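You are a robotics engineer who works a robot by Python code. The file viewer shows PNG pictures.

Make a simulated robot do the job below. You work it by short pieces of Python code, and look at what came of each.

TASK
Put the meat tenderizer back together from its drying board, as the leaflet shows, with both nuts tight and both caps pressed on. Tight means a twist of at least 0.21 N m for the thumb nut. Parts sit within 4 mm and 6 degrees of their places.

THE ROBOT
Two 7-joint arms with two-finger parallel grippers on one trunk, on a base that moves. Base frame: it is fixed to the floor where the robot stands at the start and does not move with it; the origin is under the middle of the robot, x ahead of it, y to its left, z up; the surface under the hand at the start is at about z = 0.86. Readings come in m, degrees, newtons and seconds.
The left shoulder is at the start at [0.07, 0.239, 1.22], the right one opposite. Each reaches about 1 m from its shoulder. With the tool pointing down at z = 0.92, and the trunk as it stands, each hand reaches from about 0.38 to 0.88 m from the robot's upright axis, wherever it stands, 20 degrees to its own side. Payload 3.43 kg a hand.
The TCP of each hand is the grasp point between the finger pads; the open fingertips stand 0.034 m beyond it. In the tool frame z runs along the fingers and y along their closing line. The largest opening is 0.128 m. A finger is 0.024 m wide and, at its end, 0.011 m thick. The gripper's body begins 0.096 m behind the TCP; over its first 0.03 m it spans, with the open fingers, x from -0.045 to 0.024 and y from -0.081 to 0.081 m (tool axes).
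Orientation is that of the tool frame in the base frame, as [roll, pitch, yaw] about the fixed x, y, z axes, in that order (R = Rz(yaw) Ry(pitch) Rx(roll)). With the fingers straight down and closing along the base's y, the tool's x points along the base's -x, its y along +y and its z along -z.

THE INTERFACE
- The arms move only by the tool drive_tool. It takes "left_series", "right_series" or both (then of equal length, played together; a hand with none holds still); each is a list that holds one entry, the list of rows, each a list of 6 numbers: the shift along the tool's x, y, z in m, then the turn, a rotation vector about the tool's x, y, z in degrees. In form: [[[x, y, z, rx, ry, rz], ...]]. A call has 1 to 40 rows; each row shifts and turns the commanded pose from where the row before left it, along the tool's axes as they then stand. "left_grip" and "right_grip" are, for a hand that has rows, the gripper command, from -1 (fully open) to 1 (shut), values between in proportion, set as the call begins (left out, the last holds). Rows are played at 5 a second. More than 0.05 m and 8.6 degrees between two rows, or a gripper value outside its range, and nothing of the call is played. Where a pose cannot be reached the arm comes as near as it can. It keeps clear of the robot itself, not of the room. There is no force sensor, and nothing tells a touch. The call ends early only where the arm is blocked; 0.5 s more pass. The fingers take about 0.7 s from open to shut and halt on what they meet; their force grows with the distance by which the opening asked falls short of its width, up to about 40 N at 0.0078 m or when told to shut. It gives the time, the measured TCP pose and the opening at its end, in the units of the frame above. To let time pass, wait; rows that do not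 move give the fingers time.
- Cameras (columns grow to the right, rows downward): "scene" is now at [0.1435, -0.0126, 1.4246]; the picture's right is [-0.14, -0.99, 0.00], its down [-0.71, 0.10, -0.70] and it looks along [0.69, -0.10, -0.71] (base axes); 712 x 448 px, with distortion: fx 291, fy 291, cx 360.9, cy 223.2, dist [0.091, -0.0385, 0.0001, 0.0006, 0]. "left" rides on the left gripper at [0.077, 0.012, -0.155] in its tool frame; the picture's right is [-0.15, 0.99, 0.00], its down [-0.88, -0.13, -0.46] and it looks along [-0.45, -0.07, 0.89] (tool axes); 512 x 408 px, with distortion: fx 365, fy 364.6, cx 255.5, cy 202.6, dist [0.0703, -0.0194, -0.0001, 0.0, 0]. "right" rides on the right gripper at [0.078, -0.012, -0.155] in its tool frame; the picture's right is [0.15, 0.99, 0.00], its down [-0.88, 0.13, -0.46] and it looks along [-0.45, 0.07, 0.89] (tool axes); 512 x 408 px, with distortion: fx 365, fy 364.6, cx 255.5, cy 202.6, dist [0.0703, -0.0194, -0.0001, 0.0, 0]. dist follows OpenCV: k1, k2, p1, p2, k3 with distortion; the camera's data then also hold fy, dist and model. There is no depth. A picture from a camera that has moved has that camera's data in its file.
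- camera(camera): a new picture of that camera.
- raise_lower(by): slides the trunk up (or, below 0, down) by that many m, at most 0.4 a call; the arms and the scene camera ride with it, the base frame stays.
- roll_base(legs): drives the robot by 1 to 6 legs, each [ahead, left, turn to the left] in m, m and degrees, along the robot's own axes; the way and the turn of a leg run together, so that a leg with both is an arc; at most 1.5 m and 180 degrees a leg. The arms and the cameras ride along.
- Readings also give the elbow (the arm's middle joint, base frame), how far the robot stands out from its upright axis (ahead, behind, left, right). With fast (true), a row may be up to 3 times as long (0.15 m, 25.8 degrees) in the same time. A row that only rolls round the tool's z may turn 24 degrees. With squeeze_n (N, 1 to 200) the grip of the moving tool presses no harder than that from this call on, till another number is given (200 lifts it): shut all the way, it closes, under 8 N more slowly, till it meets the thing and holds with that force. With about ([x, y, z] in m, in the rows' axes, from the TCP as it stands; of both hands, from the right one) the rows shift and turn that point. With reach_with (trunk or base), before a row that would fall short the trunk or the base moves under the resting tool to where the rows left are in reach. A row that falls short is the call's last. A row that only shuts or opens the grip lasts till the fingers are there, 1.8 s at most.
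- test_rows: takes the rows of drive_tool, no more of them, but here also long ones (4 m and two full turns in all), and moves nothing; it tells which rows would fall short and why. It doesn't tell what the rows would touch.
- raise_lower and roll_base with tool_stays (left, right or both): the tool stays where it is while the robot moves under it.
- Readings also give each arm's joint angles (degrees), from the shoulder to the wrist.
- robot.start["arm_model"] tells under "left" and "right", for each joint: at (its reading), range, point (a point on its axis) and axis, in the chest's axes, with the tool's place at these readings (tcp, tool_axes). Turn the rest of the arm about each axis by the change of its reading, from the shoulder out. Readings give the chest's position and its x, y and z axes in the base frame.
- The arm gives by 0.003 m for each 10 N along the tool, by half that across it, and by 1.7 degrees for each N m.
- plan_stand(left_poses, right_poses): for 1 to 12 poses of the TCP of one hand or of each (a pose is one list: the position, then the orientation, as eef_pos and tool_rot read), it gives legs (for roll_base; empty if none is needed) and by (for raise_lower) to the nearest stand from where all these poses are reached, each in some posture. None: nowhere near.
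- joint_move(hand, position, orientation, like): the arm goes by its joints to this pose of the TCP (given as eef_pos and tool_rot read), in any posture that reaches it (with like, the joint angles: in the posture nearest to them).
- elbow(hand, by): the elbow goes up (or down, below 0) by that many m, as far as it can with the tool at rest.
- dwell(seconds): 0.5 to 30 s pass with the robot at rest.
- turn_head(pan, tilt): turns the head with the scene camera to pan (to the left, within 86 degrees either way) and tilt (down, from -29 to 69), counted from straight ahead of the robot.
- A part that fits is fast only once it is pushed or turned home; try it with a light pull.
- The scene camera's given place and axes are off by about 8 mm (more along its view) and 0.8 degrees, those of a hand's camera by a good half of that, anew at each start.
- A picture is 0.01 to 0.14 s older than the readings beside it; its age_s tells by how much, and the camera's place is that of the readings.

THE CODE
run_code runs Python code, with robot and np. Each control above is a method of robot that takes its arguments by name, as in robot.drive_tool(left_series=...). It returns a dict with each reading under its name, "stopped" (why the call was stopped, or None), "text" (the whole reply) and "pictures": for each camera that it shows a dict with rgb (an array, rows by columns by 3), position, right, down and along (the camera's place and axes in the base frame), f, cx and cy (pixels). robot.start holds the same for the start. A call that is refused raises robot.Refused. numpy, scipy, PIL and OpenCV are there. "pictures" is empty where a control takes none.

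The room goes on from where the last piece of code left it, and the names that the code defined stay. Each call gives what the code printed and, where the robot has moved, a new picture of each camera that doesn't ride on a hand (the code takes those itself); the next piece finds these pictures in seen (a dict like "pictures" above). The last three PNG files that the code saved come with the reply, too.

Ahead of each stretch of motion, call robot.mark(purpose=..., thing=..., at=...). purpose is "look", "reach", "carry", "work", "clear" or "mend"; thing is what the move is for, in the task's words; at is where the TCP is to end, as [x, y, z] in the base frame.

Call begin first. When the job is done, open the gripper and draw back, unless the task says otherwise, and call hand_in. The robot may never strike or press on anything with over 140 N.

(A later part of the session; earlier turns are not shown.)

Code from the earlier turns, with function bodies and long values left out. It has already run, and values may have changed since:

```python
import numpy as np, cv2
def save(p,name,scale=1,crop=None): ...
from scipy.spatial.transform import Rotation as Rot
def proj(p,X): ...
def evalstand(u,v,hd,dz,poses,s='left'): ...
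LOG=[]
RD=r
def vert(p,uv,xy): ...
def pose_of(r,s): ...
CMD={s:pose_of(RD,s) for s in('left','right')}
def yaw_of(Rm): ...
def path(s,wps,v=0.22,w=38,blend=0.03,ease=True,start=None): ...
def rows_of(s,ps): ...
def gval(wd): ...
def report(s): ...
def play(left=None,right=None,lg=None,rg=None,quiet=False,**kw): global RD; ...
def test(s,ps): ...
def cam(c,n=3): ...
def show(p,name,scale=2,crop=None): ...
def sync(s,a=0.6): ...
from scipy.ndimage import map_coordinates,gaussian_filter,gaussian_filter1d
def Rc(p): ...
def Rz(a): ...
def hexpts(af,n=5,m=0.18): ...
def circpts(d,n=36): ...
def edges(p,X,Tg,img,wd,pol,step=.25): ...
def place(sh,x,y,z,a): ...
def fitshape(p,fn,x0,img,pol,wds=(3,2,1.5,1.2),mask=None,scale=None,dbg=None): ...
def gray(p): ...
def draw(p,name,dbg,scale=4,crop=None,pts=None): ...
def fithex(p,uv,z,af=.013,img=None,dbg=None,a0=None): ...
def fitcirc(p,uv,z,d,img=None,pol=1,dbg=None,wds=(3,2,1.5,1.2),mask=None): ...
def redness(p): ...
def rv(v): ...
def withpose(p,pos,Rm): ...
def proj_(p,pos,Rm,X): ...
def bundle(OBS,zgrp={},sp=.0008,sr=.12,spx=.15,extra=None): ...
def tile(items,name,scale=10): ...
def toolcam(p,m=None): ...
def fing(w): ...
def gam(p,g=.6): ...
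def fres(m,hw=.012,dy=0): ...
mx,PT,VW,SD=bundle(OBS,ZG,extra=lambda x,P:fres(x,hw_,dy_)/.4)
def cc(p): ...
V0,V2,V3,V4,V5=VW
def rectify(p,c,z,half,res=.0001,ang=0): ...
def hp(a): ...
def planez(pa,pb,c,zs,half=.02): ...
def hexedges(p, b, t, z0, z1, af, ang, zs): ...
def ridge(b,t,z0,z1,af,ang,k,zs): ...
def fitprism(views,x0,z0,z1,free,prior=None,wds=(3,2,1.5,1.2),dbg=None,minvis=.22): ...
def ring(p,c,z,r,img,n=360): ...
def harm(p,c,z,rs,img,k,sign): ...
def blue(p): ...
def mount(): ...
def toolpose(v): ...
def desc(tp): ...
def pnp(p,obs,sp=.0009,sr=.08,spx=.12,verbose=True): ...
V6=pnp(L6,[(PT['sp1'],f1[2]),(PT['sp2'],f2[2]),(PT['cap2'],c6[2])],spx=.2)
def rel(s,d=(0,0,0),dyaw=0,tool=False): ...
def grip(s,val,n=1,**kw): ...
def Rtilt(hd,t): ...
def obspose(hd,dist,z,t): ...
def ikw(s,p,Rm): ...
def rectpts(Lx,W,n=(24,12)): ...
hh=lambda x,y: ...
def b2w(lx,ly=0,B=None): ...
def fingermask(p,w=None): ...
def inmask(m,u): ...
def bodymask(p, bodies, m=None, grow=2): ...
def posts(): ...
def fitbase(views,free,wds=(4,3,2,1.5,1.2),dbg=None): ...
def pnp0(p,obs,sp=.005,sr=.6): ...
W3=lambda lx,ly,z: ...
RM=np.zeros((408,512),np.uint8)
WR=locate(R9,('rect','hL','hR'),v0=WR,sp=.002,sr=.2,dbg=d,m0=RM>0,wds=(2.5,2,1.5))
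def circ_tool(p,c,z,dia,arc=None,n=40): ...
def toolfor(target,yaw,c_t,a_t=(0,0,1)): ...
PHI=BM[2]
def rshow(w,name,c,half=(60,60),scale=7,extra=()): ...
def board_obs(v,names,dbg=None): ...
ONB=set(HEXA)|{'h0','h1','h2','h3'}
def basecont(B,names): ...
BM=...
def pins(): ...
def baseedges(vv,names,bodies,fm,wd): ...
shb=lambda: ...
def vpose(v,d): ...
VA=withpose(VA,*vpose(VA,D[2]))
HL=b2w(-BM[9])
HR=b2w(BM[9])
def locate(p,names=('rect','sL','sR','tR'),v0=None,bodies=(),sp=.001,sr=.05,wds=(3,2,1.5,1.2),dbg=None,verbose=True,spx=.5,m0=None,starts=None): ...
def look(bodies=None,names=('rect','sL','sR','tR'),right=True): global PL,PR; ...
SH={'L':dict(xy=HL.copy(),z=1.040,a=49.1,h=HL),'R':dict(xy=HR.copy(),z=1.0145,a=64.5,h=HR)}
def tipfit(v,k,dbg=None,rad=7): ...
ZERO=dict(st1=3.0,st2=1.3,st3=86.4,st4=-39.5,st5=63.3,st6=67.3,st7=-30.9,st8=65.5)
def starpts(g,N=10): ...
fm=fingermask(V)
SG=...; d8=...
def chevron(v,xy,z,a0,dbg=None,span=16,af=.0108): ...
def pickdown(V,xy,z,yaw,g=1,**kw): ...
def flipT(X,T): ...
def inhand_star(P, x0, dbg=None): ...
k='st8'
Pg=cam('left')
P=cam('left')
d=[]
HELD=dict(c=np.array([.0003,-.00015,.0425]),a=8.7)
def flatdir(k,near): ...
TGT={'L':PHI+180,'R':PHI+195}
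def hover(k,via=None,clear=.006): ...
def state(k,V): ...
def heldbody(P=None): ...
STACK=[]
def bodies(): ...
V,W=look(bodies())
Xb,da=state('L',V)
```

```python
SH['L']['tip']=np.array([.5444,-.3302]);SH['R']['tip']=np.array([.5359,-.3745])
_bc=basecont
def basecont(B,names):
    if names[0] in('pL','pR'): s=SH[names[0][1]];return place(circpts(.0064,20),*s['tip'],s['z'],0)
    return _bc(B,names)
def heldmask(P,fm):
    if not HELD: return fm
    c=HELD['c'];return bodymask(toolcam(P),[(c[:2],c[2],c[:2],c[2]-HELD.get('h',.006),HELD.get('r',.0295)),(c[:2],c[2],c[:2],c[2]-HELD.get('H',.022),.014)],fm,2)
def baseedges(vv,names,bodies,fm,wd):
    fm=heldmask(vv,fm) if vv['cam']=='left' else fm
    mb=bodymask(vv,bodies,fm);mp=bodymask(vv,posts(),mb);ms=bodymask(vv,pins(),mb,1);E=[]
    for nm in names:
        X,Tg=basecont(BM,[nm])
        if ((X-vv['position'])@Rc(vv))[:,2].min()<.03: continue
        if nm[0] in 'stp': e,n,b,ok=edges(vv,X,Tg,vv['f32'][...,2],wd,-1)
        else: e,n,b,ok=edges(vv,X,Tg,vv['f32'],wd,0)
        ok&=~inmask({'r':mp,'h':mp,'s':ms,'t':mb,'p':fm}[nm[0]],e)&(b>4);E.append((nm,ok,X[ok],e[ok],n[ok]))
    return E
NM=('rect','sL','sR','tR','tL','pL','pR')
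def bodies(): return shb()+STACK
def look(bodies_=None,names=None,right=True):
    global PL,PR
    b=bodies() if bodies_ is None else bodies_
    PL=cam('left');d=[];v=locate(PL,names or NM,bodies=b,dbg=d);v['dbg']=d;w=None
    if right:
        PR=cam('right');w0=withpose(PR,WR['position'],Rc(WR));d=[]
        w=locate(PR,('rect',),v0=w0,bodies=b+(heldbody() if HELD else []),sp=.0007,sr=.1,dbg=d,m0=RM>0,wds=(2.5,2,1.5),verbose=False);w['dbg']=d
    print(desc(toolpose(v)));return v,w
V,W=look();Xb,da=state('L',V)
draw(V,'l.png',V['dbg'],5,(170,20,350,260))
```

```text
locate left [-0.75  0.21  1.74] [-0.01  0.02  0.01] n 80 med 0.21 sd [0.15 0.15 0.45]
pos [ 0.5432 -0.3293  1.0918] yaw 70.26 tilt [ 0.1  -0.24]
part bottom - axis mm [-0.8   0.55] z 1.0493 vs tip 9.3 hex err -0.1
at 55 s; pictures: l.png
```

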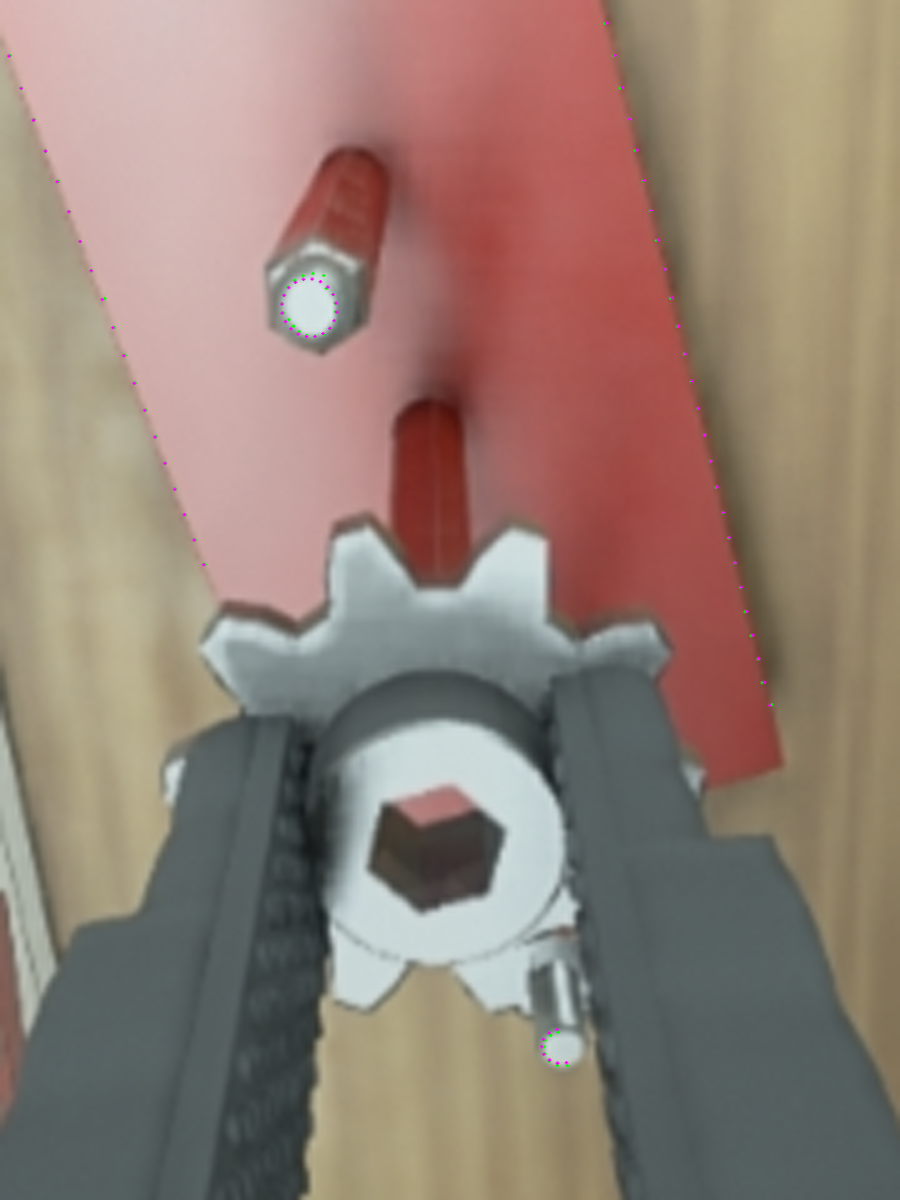

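```python
def axis_at(k,z): s=SH[k];f=np.clip((z-BM[3])/(s['z']-BM[3]),0,1);return np.r_[s['h']+f*(s['xy']-s['h']),z]
def lower(k,V,z,v=.04,first=.004,dyaw=None,flat=True):
    tp,tR=toolpose(V);CMD['left']=(tp,tR);Xb=tp+tR@HELD['c'];da=(yaw_of(tR)+HELD['a']-SH[k]['a']-30+30)%60-30
    yaw=yaw_of(tR)-(da if dyaw is None else -dyaw)
    zs=[Xb[2]-min(first,(Xb[2]-z)/2),z]
    play(left=path('left',[toolfor(axis_at(k,zz),yaw,HELD['c']) for zz in zs],v=[min(v,.02),v]))
lower('L',V,SH['L']['z']-.014)
V,W=look();Xb,da=state('L',V);d=[];inhand_star(PL,[0,0,.0365,8.7],d)
draw(V,'l.png',V['dbg'],4,(170,20,350,260));rshow(W,'r.png',Xb,(60,50),8,[(proj(W,[Xb,np.r_[SH['L']['xy'],SH['L']['z']]]),None)])
```

```text
left t 56.2 pos [ 0.5437 -0.3301  1.0676] yaw 70.2 err mm [-0.4 -0.  -0.9] deg [-0.07 -0.19 -0.2 ] w 0.0253 q [101.9, 10.9, -93.9, 89.0, -78.7, 88.3, -2.1] chz 1.2212 stop None
locate left [-0.56 -1.02  0.92] [-0.02  0.02  0.02] n 87 med 0.15 sd [0.12 0.13 0.33]
pos [ 0.5432 -0.3306  1.0685] yaw 70.18 tilt [ 0.12 -0.27]
part bottom - axis mm [-0.83 -0.76] z 1.0260 vs tip -14.0 hex err -0.2
in hand: disc [-0.09 -0.15 37.74] ang 8.9 res 0.18 n 0.44 | hex [-0.21 -0.12 12.69] ang 8.8 res 0.07
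at 56 s; pictures: scene, l.png, r.png
```

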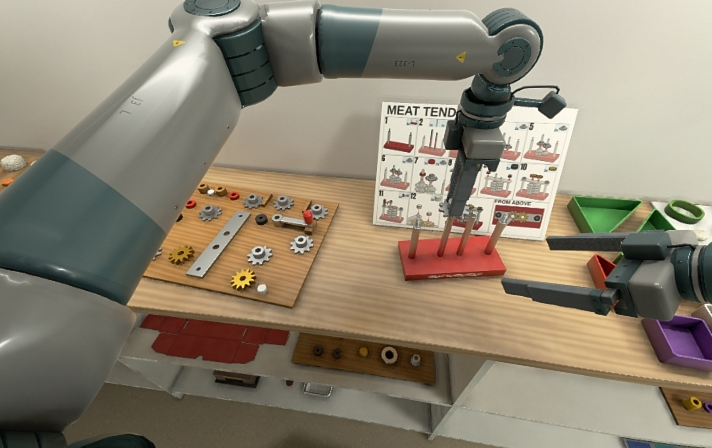

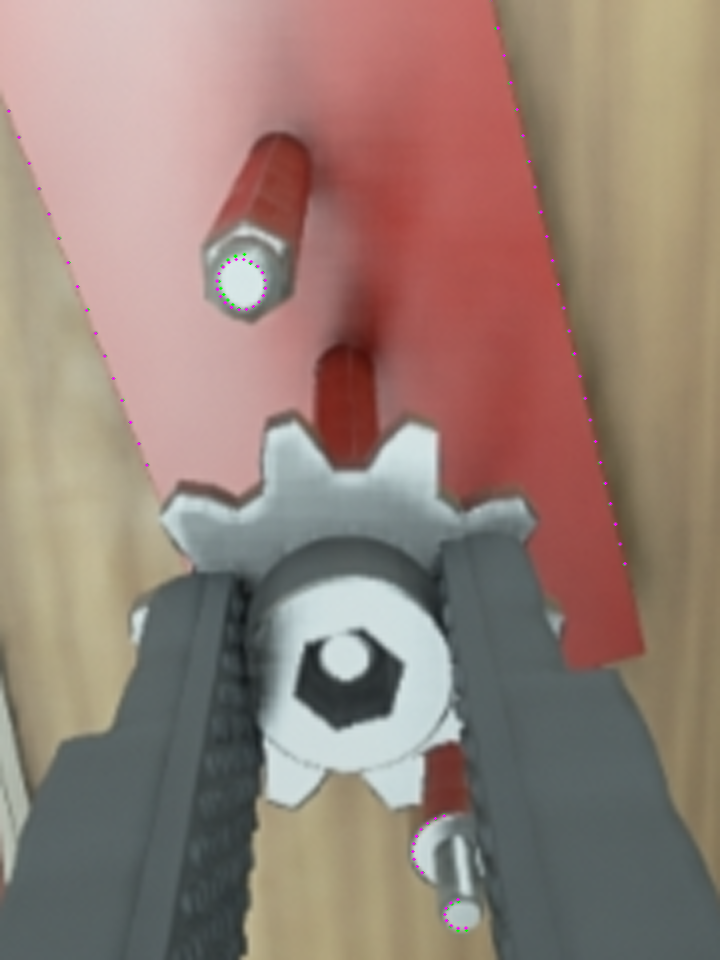

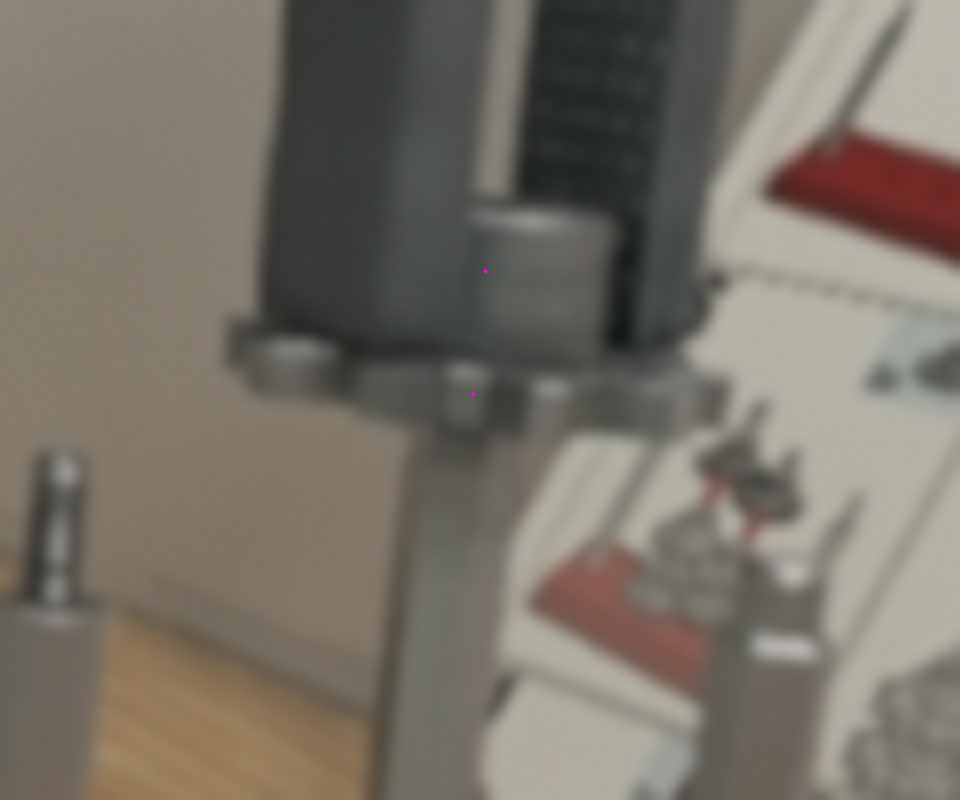

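```python
lower('L',V,.948-HELD['c'][2],v=.08)
V,W=look();Xb,da=state('L',V)
draw(V,'l.png',V['dbg'],2.5);save(W['rgb'][::-1,::-1],'r.png',2.5)
```

```text
left t 58.7 pos [ 0.5451 -0.3293  0.9467] yaw 70.7 err mm [ 1.3  1.  -1.3] deg [0.19 0.25 0.3 ] w 0.0253 q [94.1, 10.6, -100.4, 89.8, -85.8, 80.2, -0.7] chz 1.2139 stop None
locate left [ 0.12  0.05 -1.69] [0.   0.   0.01] n 36 med 0.07 sd [0.1  0.16 0.23]
pos [ 0.5438 -0.3305  0.9453] yaw 70.72 tilt [-0.35  0.08]
part bottom - axis mm [-0.33 -0.07] z 0.9028 vs tip -137.2 hex err 0.3
at 59 s; pictures: scene, l.png, r.png
```

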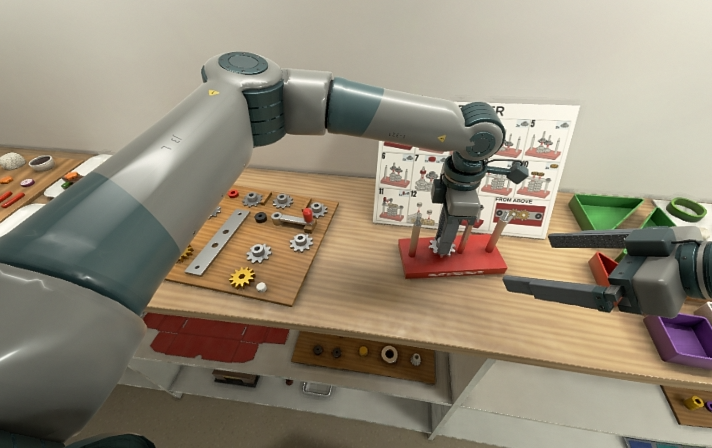

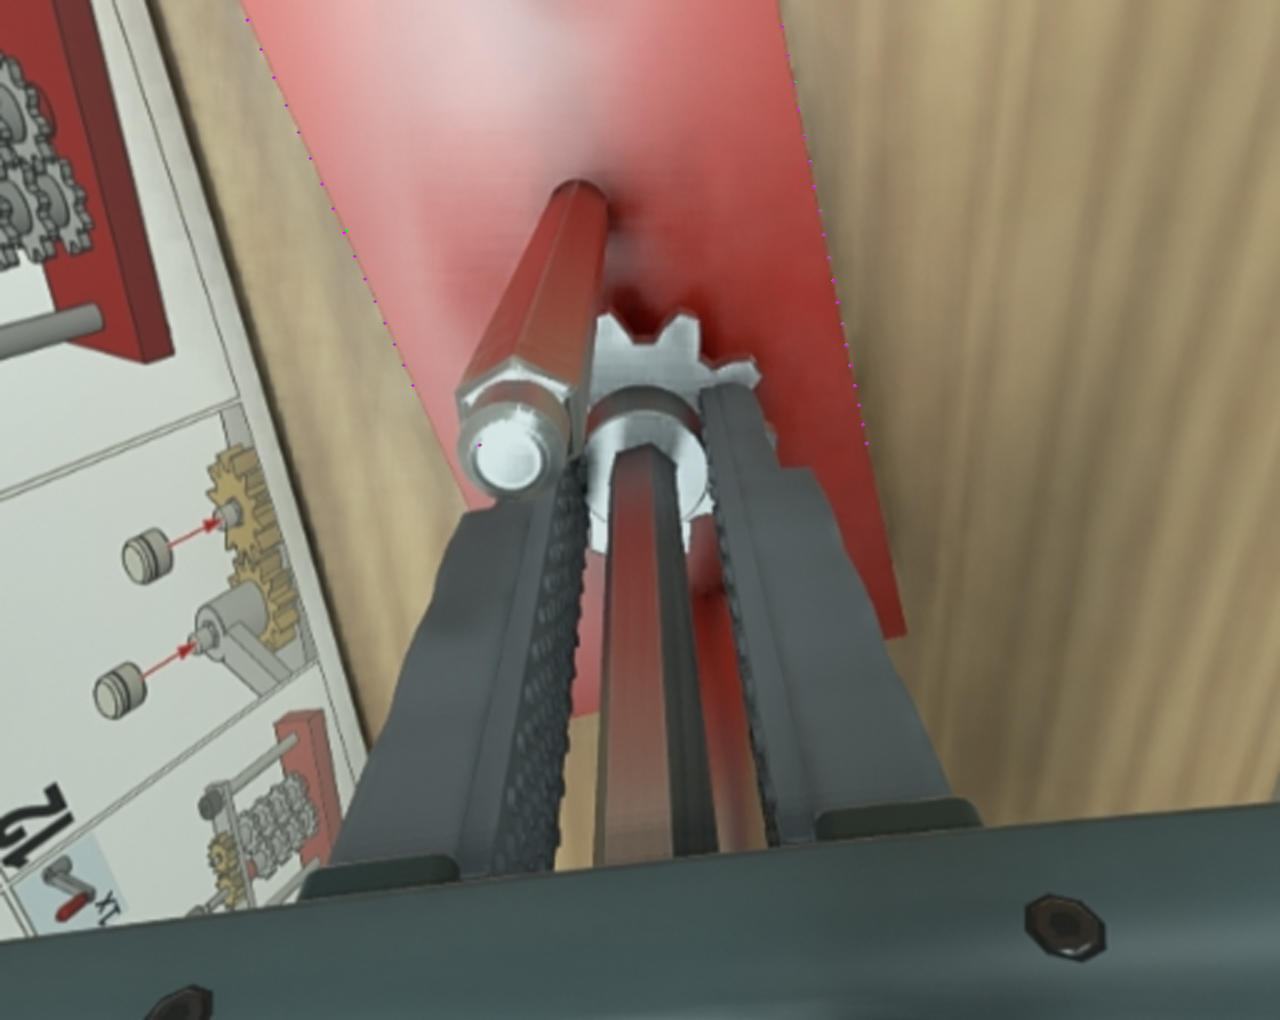

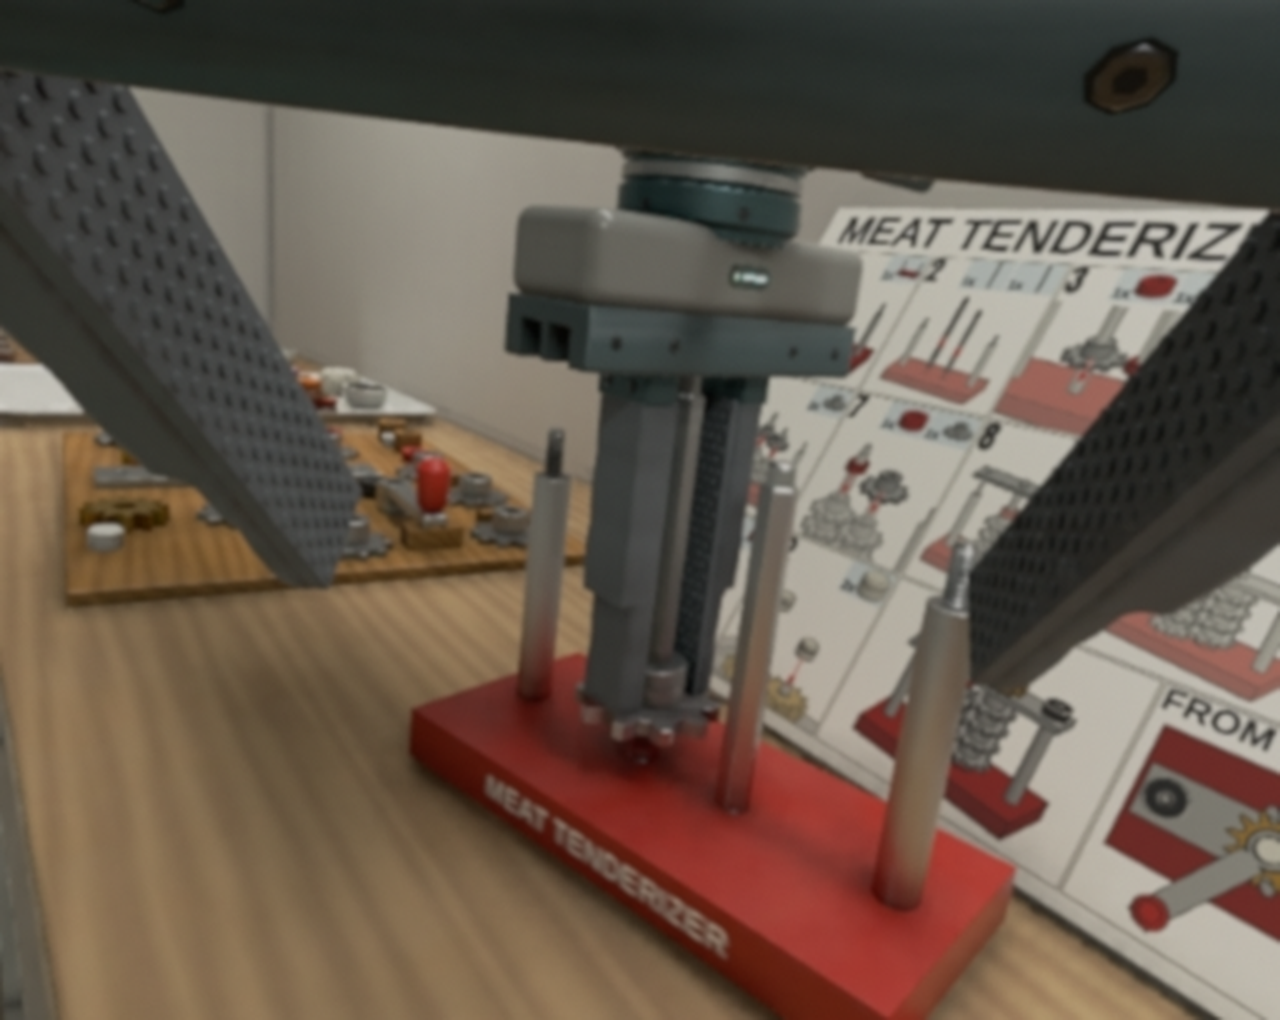

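```python
def release(V,k,thing,wd=.044,zup=1.092,body=None):
    global HELD
    tp=toolpose(V);robot.mark(purpose='clear',thing=thing,at=[float(tp[0][0]),float(tp[0][1]),zup])
    CMD['left']=tp;grip('left',gval(wd),2,quiet=True);HELD={}
    if body: STACK.append(body)
    p0=CMD['left'][0];y=yaw_of(CMD['left'][1])
    play(left=path('left',[([p0[0],p0[1],zup],y)],v=.15),quiet=True)
    return look()
def checkshafts(V,W,name='l.png',upd=True):
    d=[];dd={}
    for k in 'LR':
        s=SH[k];f=tipfit(V,k,d)
        if f is None: print(k,'no tip');continue
        z0=max(.90,s.get('top',0)+.012);d1={}
        try:
            x,e=fitprism([(V,np.linspace(z0,s['z']-.015,22))],np.r_[s['h'],f[0][:2],.0119,s['a']],.884,s['z'],[2,3,5],prior=lambda x:(x[2:4]-f[0][:2])/.0003,dbg=d1)
        except Exception as ex: x=np.zeros(6);e=9
        print(k,'tip-hole',((f[0][:2]-s['h'])*1e3).round(2),'dia %.1f res %.2f'%(f[0][2]*1e3,f[1]),'| prism ang %.1f res %.2f'%(x[5],e),'chev',chevron(V,f[0][:2]-.0002,s['z']-.007,s['a'],af=.0101))
        if upd and f[1]<.3 and .0055<f[0][2]<.0072: s['tip']=f[0][:2];s['xy']=f[0][:2]-.0002
        d+=d1.get(0,[])
    return d
def gohover(k,yaw,thing,zg,zh=.945,via=None,g=None):
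    robot.mark(purpose='reach',thing=thing,at=[float(PT[k][0]),float(PT[k][1]),zg])
    p0=CMD['left'][0];y0=yaw_of(CMD['left'][1]);a=np.r_[HL+[.02,.10],p0[2]];b=np.r_[PT[k][:2],zh+.05];f=np.linalg.norm(a-p0)/(np.linalg.norm(a-p0)+np.linalg.norm(b-a))
    play(left=path('left',[(a,y0+f*(yaw-y0)),(b,yaw),(np.r_[PT[k][:2],zh],yaw)],v=[.22,.22,.12]),lg=g,quiet=True)
    P=cam('left');v=cc(P);d=[];o=board_obs(v,ONB,d);print([a[2] for a in o]);V=pnp(P,o);V['dbg']=d;print(desc(toolpose(V)));return V
V,W=release(V,'L','star blade',body=(HL,.884,HL,.906,.030));SH['L']['top']=.906
d=checkshafts(V,W);draw(V,'l.png',V['dbg']+d,4,(150,0,370,260));rshow(W,'r.png',np.r_[BM[:2],.96],(100,110),4)
CMD['left']=toolpose(V)
V=gohover('sp2',62,'red spacer',.903);draw(V,'s.png',V['dbg'],2)
```

```text
locate left [-0.14 -0.94  1.18] [-0.03  0.03  0.01] n 144 med 0.21 sd [0.11 0.14 0.34]
pos [ 0.5439 -0.3303  1.0941] yaw 70.74 tilt [0.24 0.5 ]
L tip-hole [0.35 0.23] dia 6.6 res 0.14 | prism ang 51.7 res 0.14 chev (56.9, 23.2, 0.4, -0.15)
R tip-hole [0.17 0.53] dia 6.5 res 0.28 | prism ang 57.9 res 0.28 chev (55.1, 20.5, 1.6, -0.3)
['sp2', 'st3', 'h3']
pnp [ 1.48  0.39 -0.73] [ 0.01  0.02 -0.08] res [0.08 0.06 0.09]
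pos [0.9065 0.1399 0.9399] yaw 61.85 tilt [-0.26 -0.16]
at 66 s; pictures: scene, l.png, r.png, s.png
```

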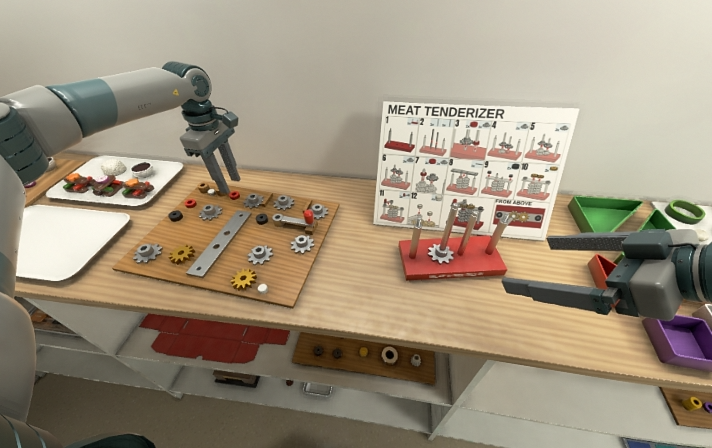

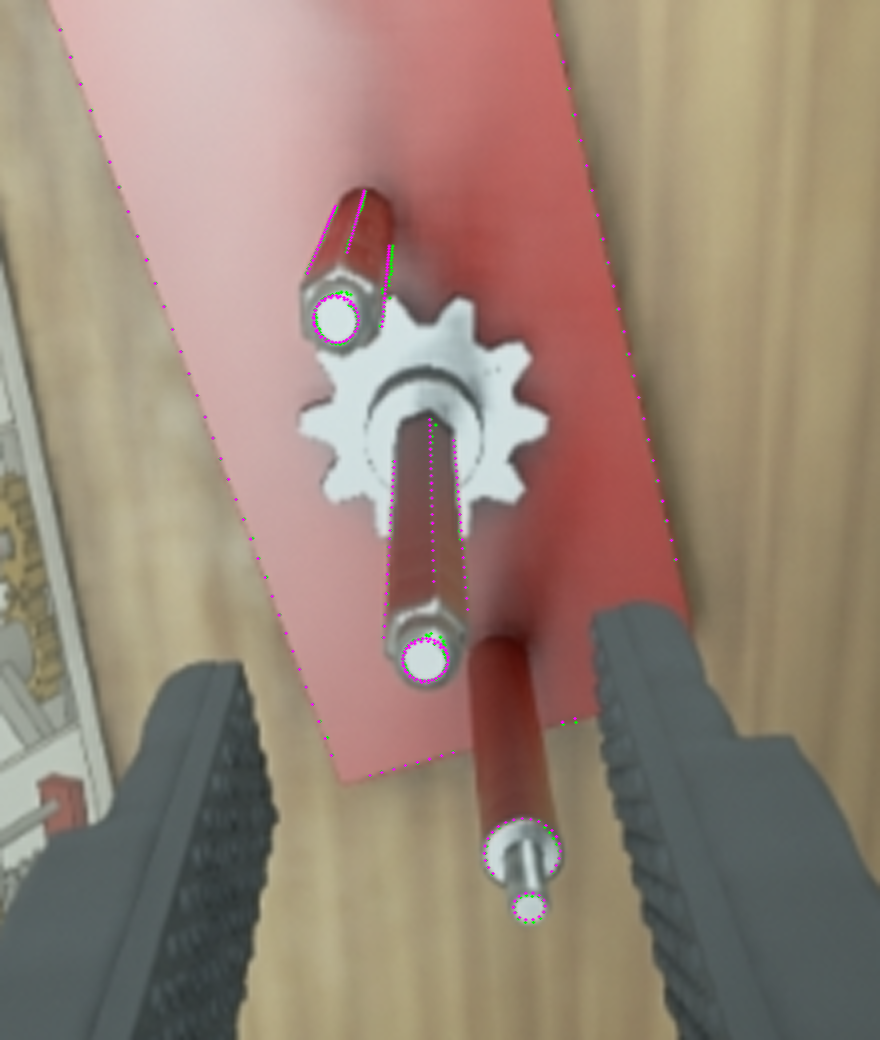

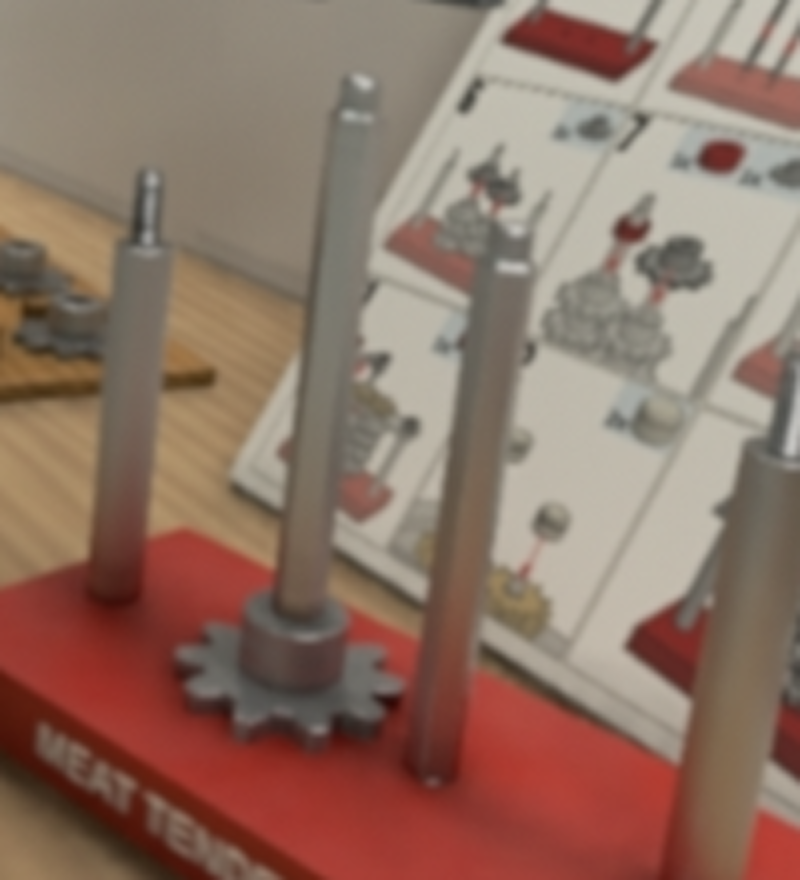

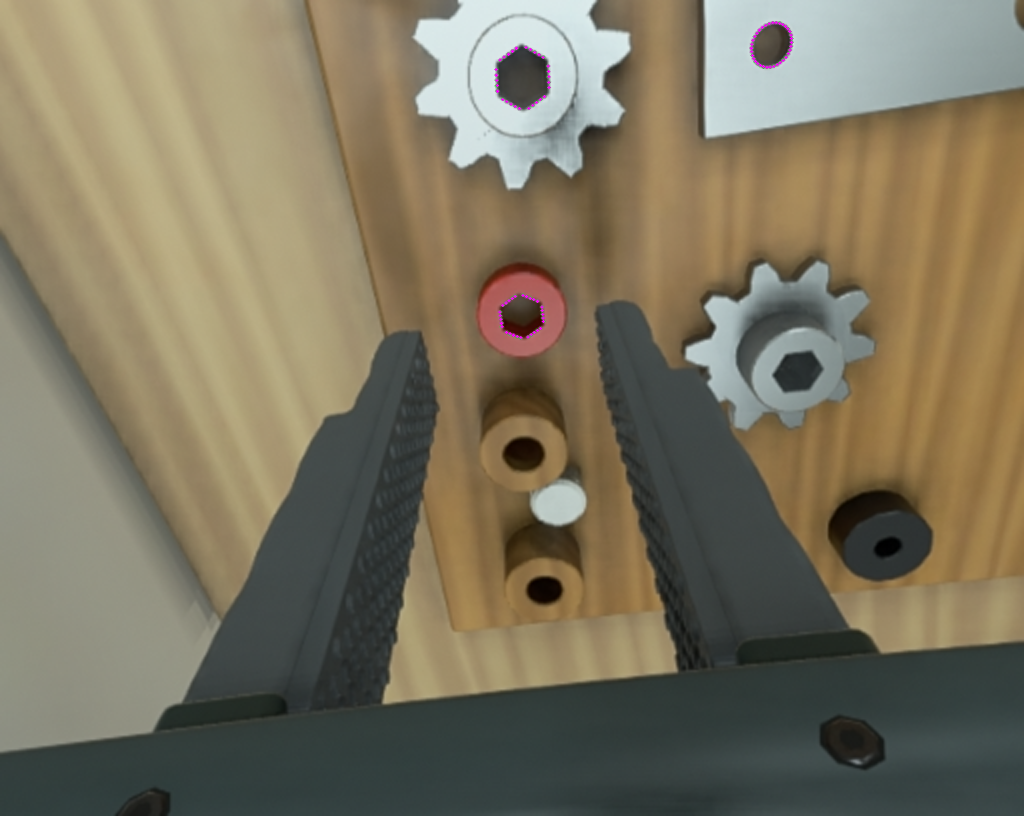

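```python
Vh=V
ls=[p for p in LOG if p['cam']=='left'][-6:];print([(p['id'],toolpose(cc(p))[0].round(3)) for p in ls])
ims=[]
for p in ls[1:5]:
    HELD=dict(c=np.array([.0003,-.00015,.0425]),a=8.7) if p['rd']['left_gripper_width']<.03 else {}
    v=locate(p,NM,bodies=bodies(),verbose=False)
    a=rectify(v,HR+.0003,1.0065,.012,.00006).clip(0,255).astype(np.uint8).copy()
    for ang,col in((64.5,(255,0,255)),(57,(0,255,0))):
        for j in range(6):
            t=np.radians(ang+60*j);cv2.circle(a,(int(200+6.9/.06*np.cos(t)),int(200-6.9/.06*np.sin(t))),2,col,-1)
    ims.append(a)
    if toolpose(v)[0][2]<1:
        dd={};print(fitprism([(v,np.linspace(.90,1.0,25))],np.r_[HR,HR,.0119,62],.884,1.0145,[2,3,5],prior=lambda x:(x[2:4]-HR)/.0003,dbg=dd));draw(v,'r.png',dd[0],7,(170,60,260,210))
HELD={}
save(np.hstack(ims),'l.png')
```

```text
[(38, array([ 0.545, -0.328,  1.09 ])), (40, array([ 0.545, -0.328,  1.09 ])), (42, array([ 0.545, -0.328,  1.067])), (44, array([ 0.545, -0.329,  0.947])), (46, array([ 0.545, -0.328,  1.093])), (48, array([0.905, 0.14 , 0.941]))]
(array([ 0.5355, -0.3751,  0.5342, -0.3758,  0.0119, 60.418 ]), np.float64(0.12766768552007748))
at 66 s; pictures: r.png, l.png
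```

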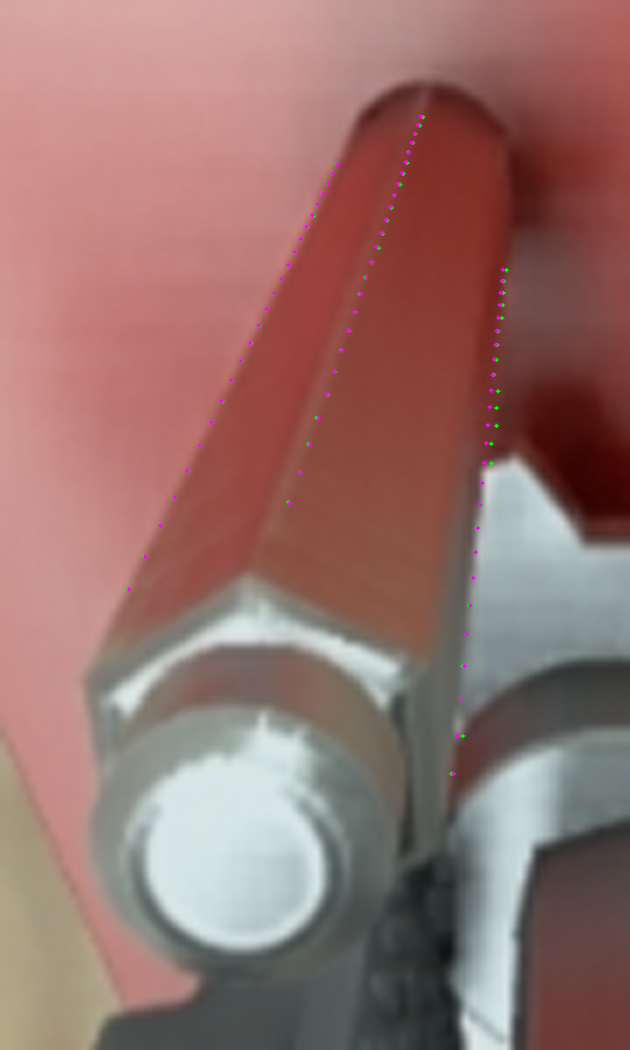

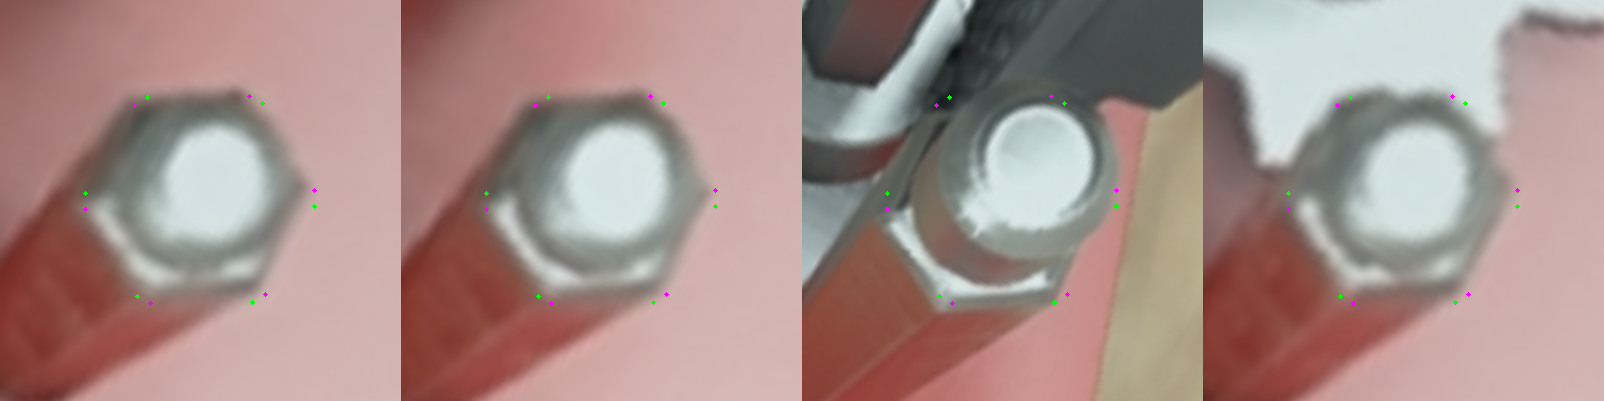

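```python
SH['R']['a']=64.5;SH['L']['a']=49.4
for k in 'LR': SH[k]['xy']=SH[k]['h']+[0,.0002]
def tl(sh,x,y,z,a):
    X,T=place(sh,0,0,0,a);return X*[-1,1,1]+[x,y,z],T*[-1,1,1]
def inhand_hex(P,x0,z,img,dbg=None,wds=(4,2.5,1.5,1.2)):
    t=toolcam(P);r=fitshape(t,lambda y:tl(hexpts(y[2]),y[0],y[1],z,y[3]),[x0[0],x0[1],.0126,x0[2]+30],img,1,wds=wds,dbg=dbg,scale=[1e-3,1e-3,1e-3,3])
    print('in hand hex',(r[0][:3]*1e3).round(2),'flat ang %.1f res %.2f'%(r[0][3]-30,r[1]));return r[0]
k='sp2';pickdown(Vh,PT[k][:2],.9035,62);ONB.discard(k)
Pg=cam('left');d=[];xh=inhand_hex(Pg,[0,0,28],.0257,redness(Pg),d)
Vg=pnp(Pg,board_obs(cc(Pg),ONB));print(desc(toolpose(Vg)));zg=toolpose(Vg)[0][2]
xh=inhand_hex(Pg,[xh[0],xh[1],28],zg-.8778,redness(Pg))
draw(Pg,'s.png',d,6,(190,110,330,240))
HELD=dict(c=np.array([xh[0],xh[1],zg-.867]),a=xh[3]-30,r=.014,h=.011,H=.011)
TGT['R']=PHI+195
robot.mark(purpose='carry',thing='red spacer',at=[float(HR[0]),float(HR[1]),.948])
if RD['left_gripper_width']>.02:
    hover('R',via=[rel('left',(0,0,.05))])
    V,W=look();Xb,da=state('R',V);d=[];inhand_hex(PL,[xh[0],xh[1],28],zg-.8778,redness(PL),d)
    draw(V,'l.png',V['dbg']+d,4,(150,0,370,300));rshow(W,'r.png',Xb,(60,50),8,[(proj(W,[Xb,np.r_[SH['R']['xy'],SH['R']['z']]]),None)])
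```

```text
left t 67.9 pos [0.9026 0.1396 0.9051] yaw 62.0 err mm [-0.7 -0.3  1.6] deg [-0.23 -0.22  0.  ] w 0.0256 q [86.7, 56.2, -97.3, 66.8, -87.7, 79.6, -77.4] chz 1.2195 stop None
in hand hex [-0.77 -0.09 13.05] flat ang 30.0 res 0.09
pnp [ 0.55 -0.54 -0.86] [ 0.05 -0.05 -0.07] res [0.04 0.11 0.09]
pos [0.903  0.1387 0.9038] yaw 61.89 tilt [ 0.19 -0.23]
in hand hex [-0.88 -0.11 13.06] flat ang 30.1 res 0.09
left t 73.6 pos [ 0.5328 -0.3753  1.0591] yaw 64.6 err mm [-2.2  0.4  1.8] deg [-0.04 -0.31  0.17] w 0.0256 q [99.8, 4.3, -92.7, 80.7, -80.6, 89.5, -9.1] chz 1.2219 stop None
locate left [-0.31  0.7   1.46] [0.   0.06 0.04] n 121 med 0.17 sd [0.1  0.09 0.21]
pos [ 0.5319 -0.3779  1.0601] yaw 64.50 tilt [ 0.4  -0.11]
part bottom - axis mm [-2.86 -2.28] z 1.0233 vs tip 8.8 hex err 0.1
in hand hex [-0.72 -0.23 12.99] flat ang 30.5 res 0.10
at 74 s; pictures: scene, s.png, l.png, r.png
```

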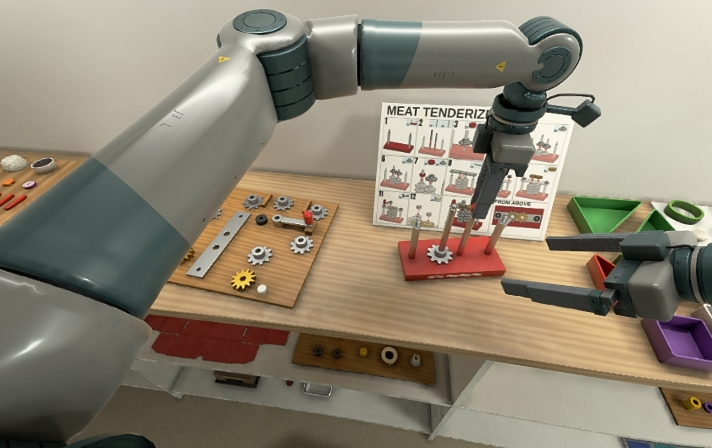

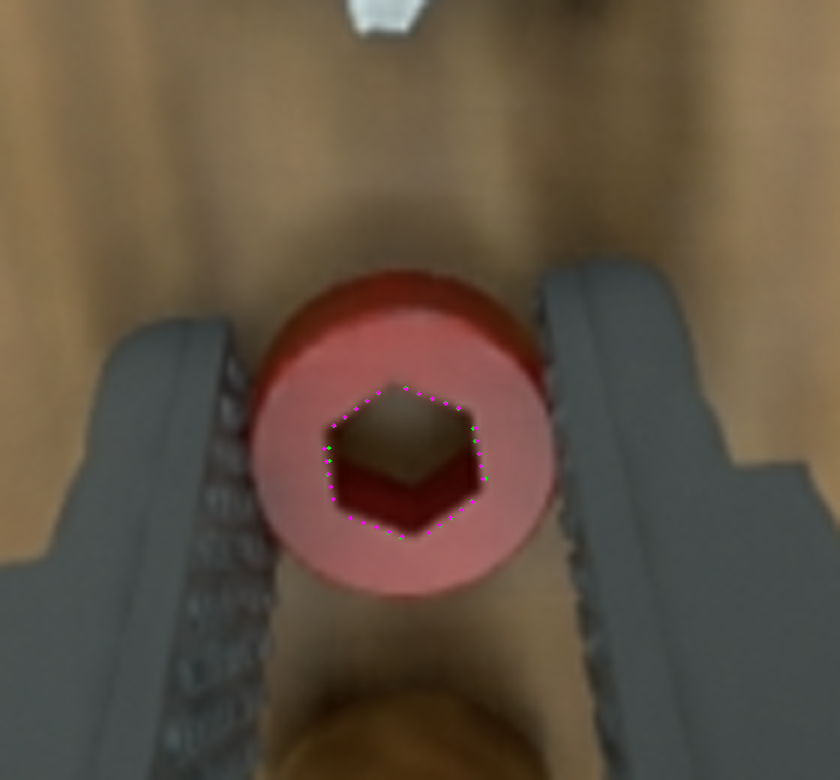

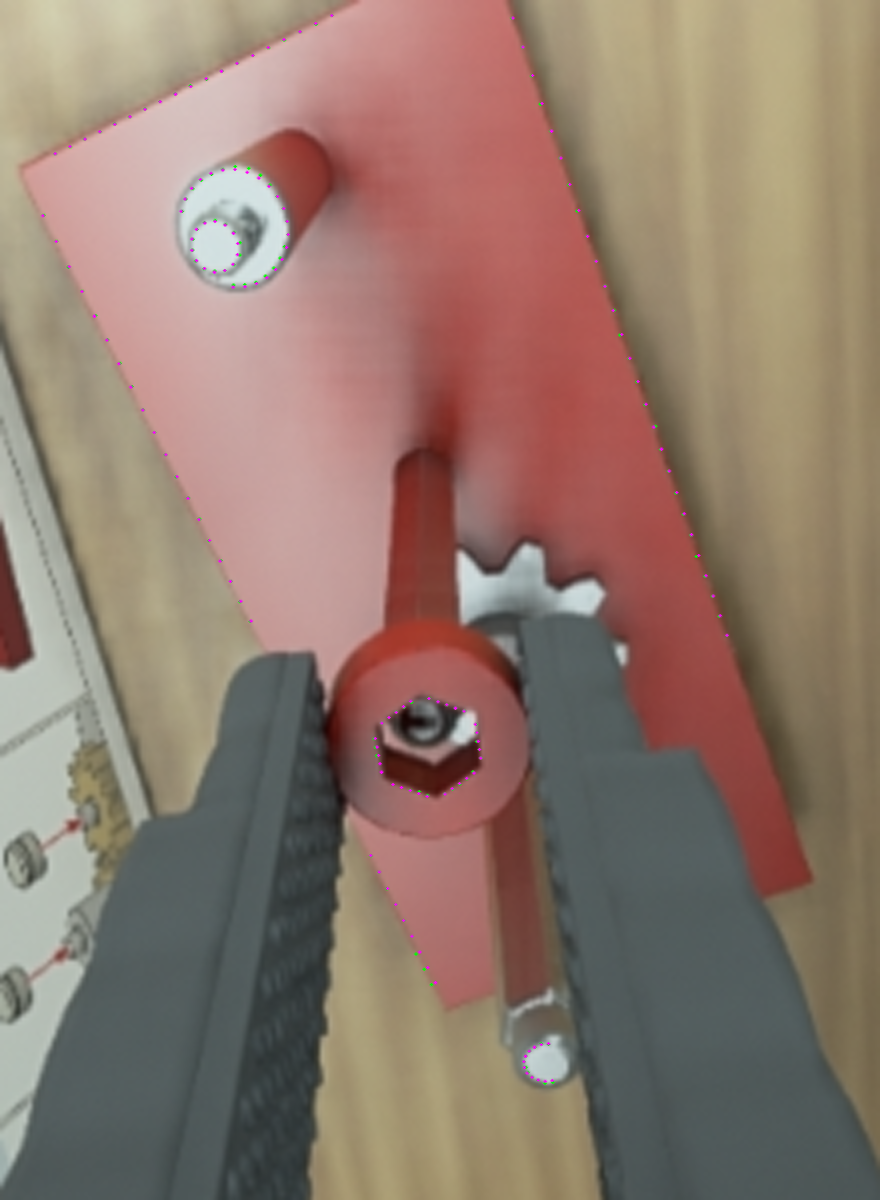

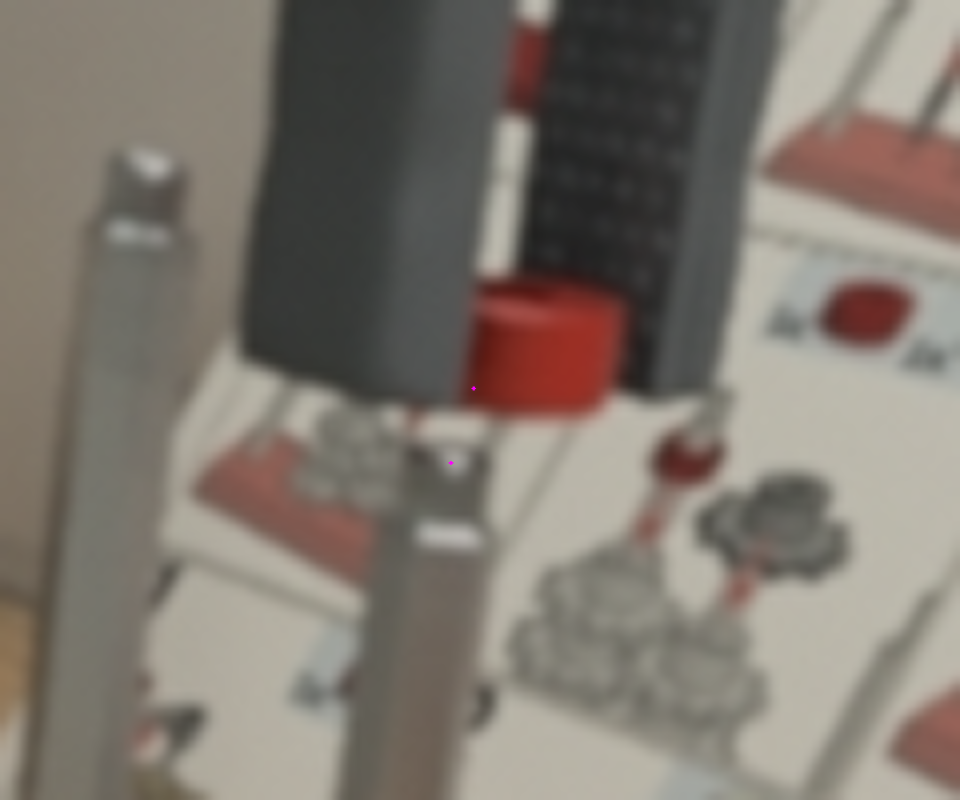

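```python
_play=play
def play(*a,**k):
    r=_play(*a,**k)
    if k.get('left') and not NOSYNC:
        p,Rm=pose_of(RD,'left');c,Q=CMD['left'];CMD['left']=(np.array(c),rv(.25*Rot.from_matrix(Rm@Q.T).as_rotvec())@Q)
    return r
NOSYNC=False
def setcmd(V): CMD['left']=(toolpose(V)[0],CMD['left'][1])
def lower(k,V,z,v=.04,first=.004,dyaw=None):
    tp,tR=toolpose(V);setcmd(V);Xb=tp+tR@HELD['c'];da=(yaw_of(tR)+HELD['a']-SH[k]['a']-30+30)%60-30
    yaw=yaw_of(CMD['left'][1])+(-da*(abs(da)>.7) if dyaw is None else dyaw)
    zs=[Xb[2]-min(first,(Xb[2]-z)*.6),z];off=tR@HELD['c']
    play(left=path('left',[(axis_at(k,zz)-off,yaw) for zz in zs],v=[min(v,.02),v]),quiet=True)
def enter(k,V,depth=.014):
    Xb,da=state(k,V);s=SH[k]
    for i in range(2):
        if np.linalg.norm(Xb[:2]-s['xy'])>.0014 or abs(da)>3:
            lower(k,V,min(Xb[2],s['z']+.003));V,W=look(right=False);Xb,da=state(k,V)
    lower(k,V,s['z']-depth);V,W=look();Xb,da=state(k,V);ok=abs(Xb[2]-(s['z']-depth))<.0018
    return V,W,ok
def pickdown(V,xy,z,yaw,g=1,**kw):
    setcmd(V);p0=CMD['left'][0]
    play(left=path('left',[(np.r_[xy,p0[2]-.4*(p0[2]-z)],yaw),(np.r_[xy,z],yaw)],v=[.08,.06]),quiet=True)
    grip('left',g,**kw)
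def release(V,k,thing,wd=.044,zup=1.092,body=None):
    global HELD
    tp=toolpose(V);robot.mark(purpose='clear',thing=thing,at=[float(tp[0][0]),float(tp[0][1]),zup])
    setcmd(V);grip('left',gval(wd),2,quiet=True);HELD={}
    if body: STACK.append(body)
    p0=CMD['left'][0];y=yaw_of(CMD['left'][1])
    play(left=path('left',[([p0[0],p0[1],zup],y)],v=.15),quiet=True)
    V,W=look();setcmd(V);return V,W
V,W,ok=enter('R',V);print(ok);d=[];inhand_hex(PL,[xh[0],xh[1],28],zg-.8778,redness(PL),d)
tp,tR=toolpose(V);Xb=tp+tR@HELD['c']
draw(V,'l.png',V['dbg']+d,4,(150,0,370,300));rshow(W,'r.png',Xb,(60,50),8,[(proj(W,[Xb,np.r_[SH['R']['xy'],SH['R']['z']]]),None)])
```

```text
part bottom - axis mm [-2.86 -2.28] z 1.0233 vs tip 8.8 hex err 0.1
locate left [-0.04  0.13  1.53] [ 0.03  0.01 -0.01] n 115 med 0.16 sd [0.09 0.08 0.23]
pos [ 0.5351 -0.3754  1.0537] yaw 64.60 tilt [ 0.33 -0.14]
part bottom - axis mm [0.26 0.21] z 1.0170 vs tip 2.5 hex err 0.2
locate left [-0.76  0.2   1.14] [0.03 0.05 0.  ] n 115 med 0.19 sd [0.1  0.07 0.23]
pos [ 0.5351 -0.3757  1.037 ] yaw 64.59 tilt [ 0.39 -0.14]
part bottom - axis mm [ 0.28 -0.03] z 1.0002 vs tip -14.3 hex err 0.2
True
in hand hex [-0.58 -0.07 12.79] flat ang 32.2 res 0.19
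at 76 s; pictures: scene, l.png, r.png
```

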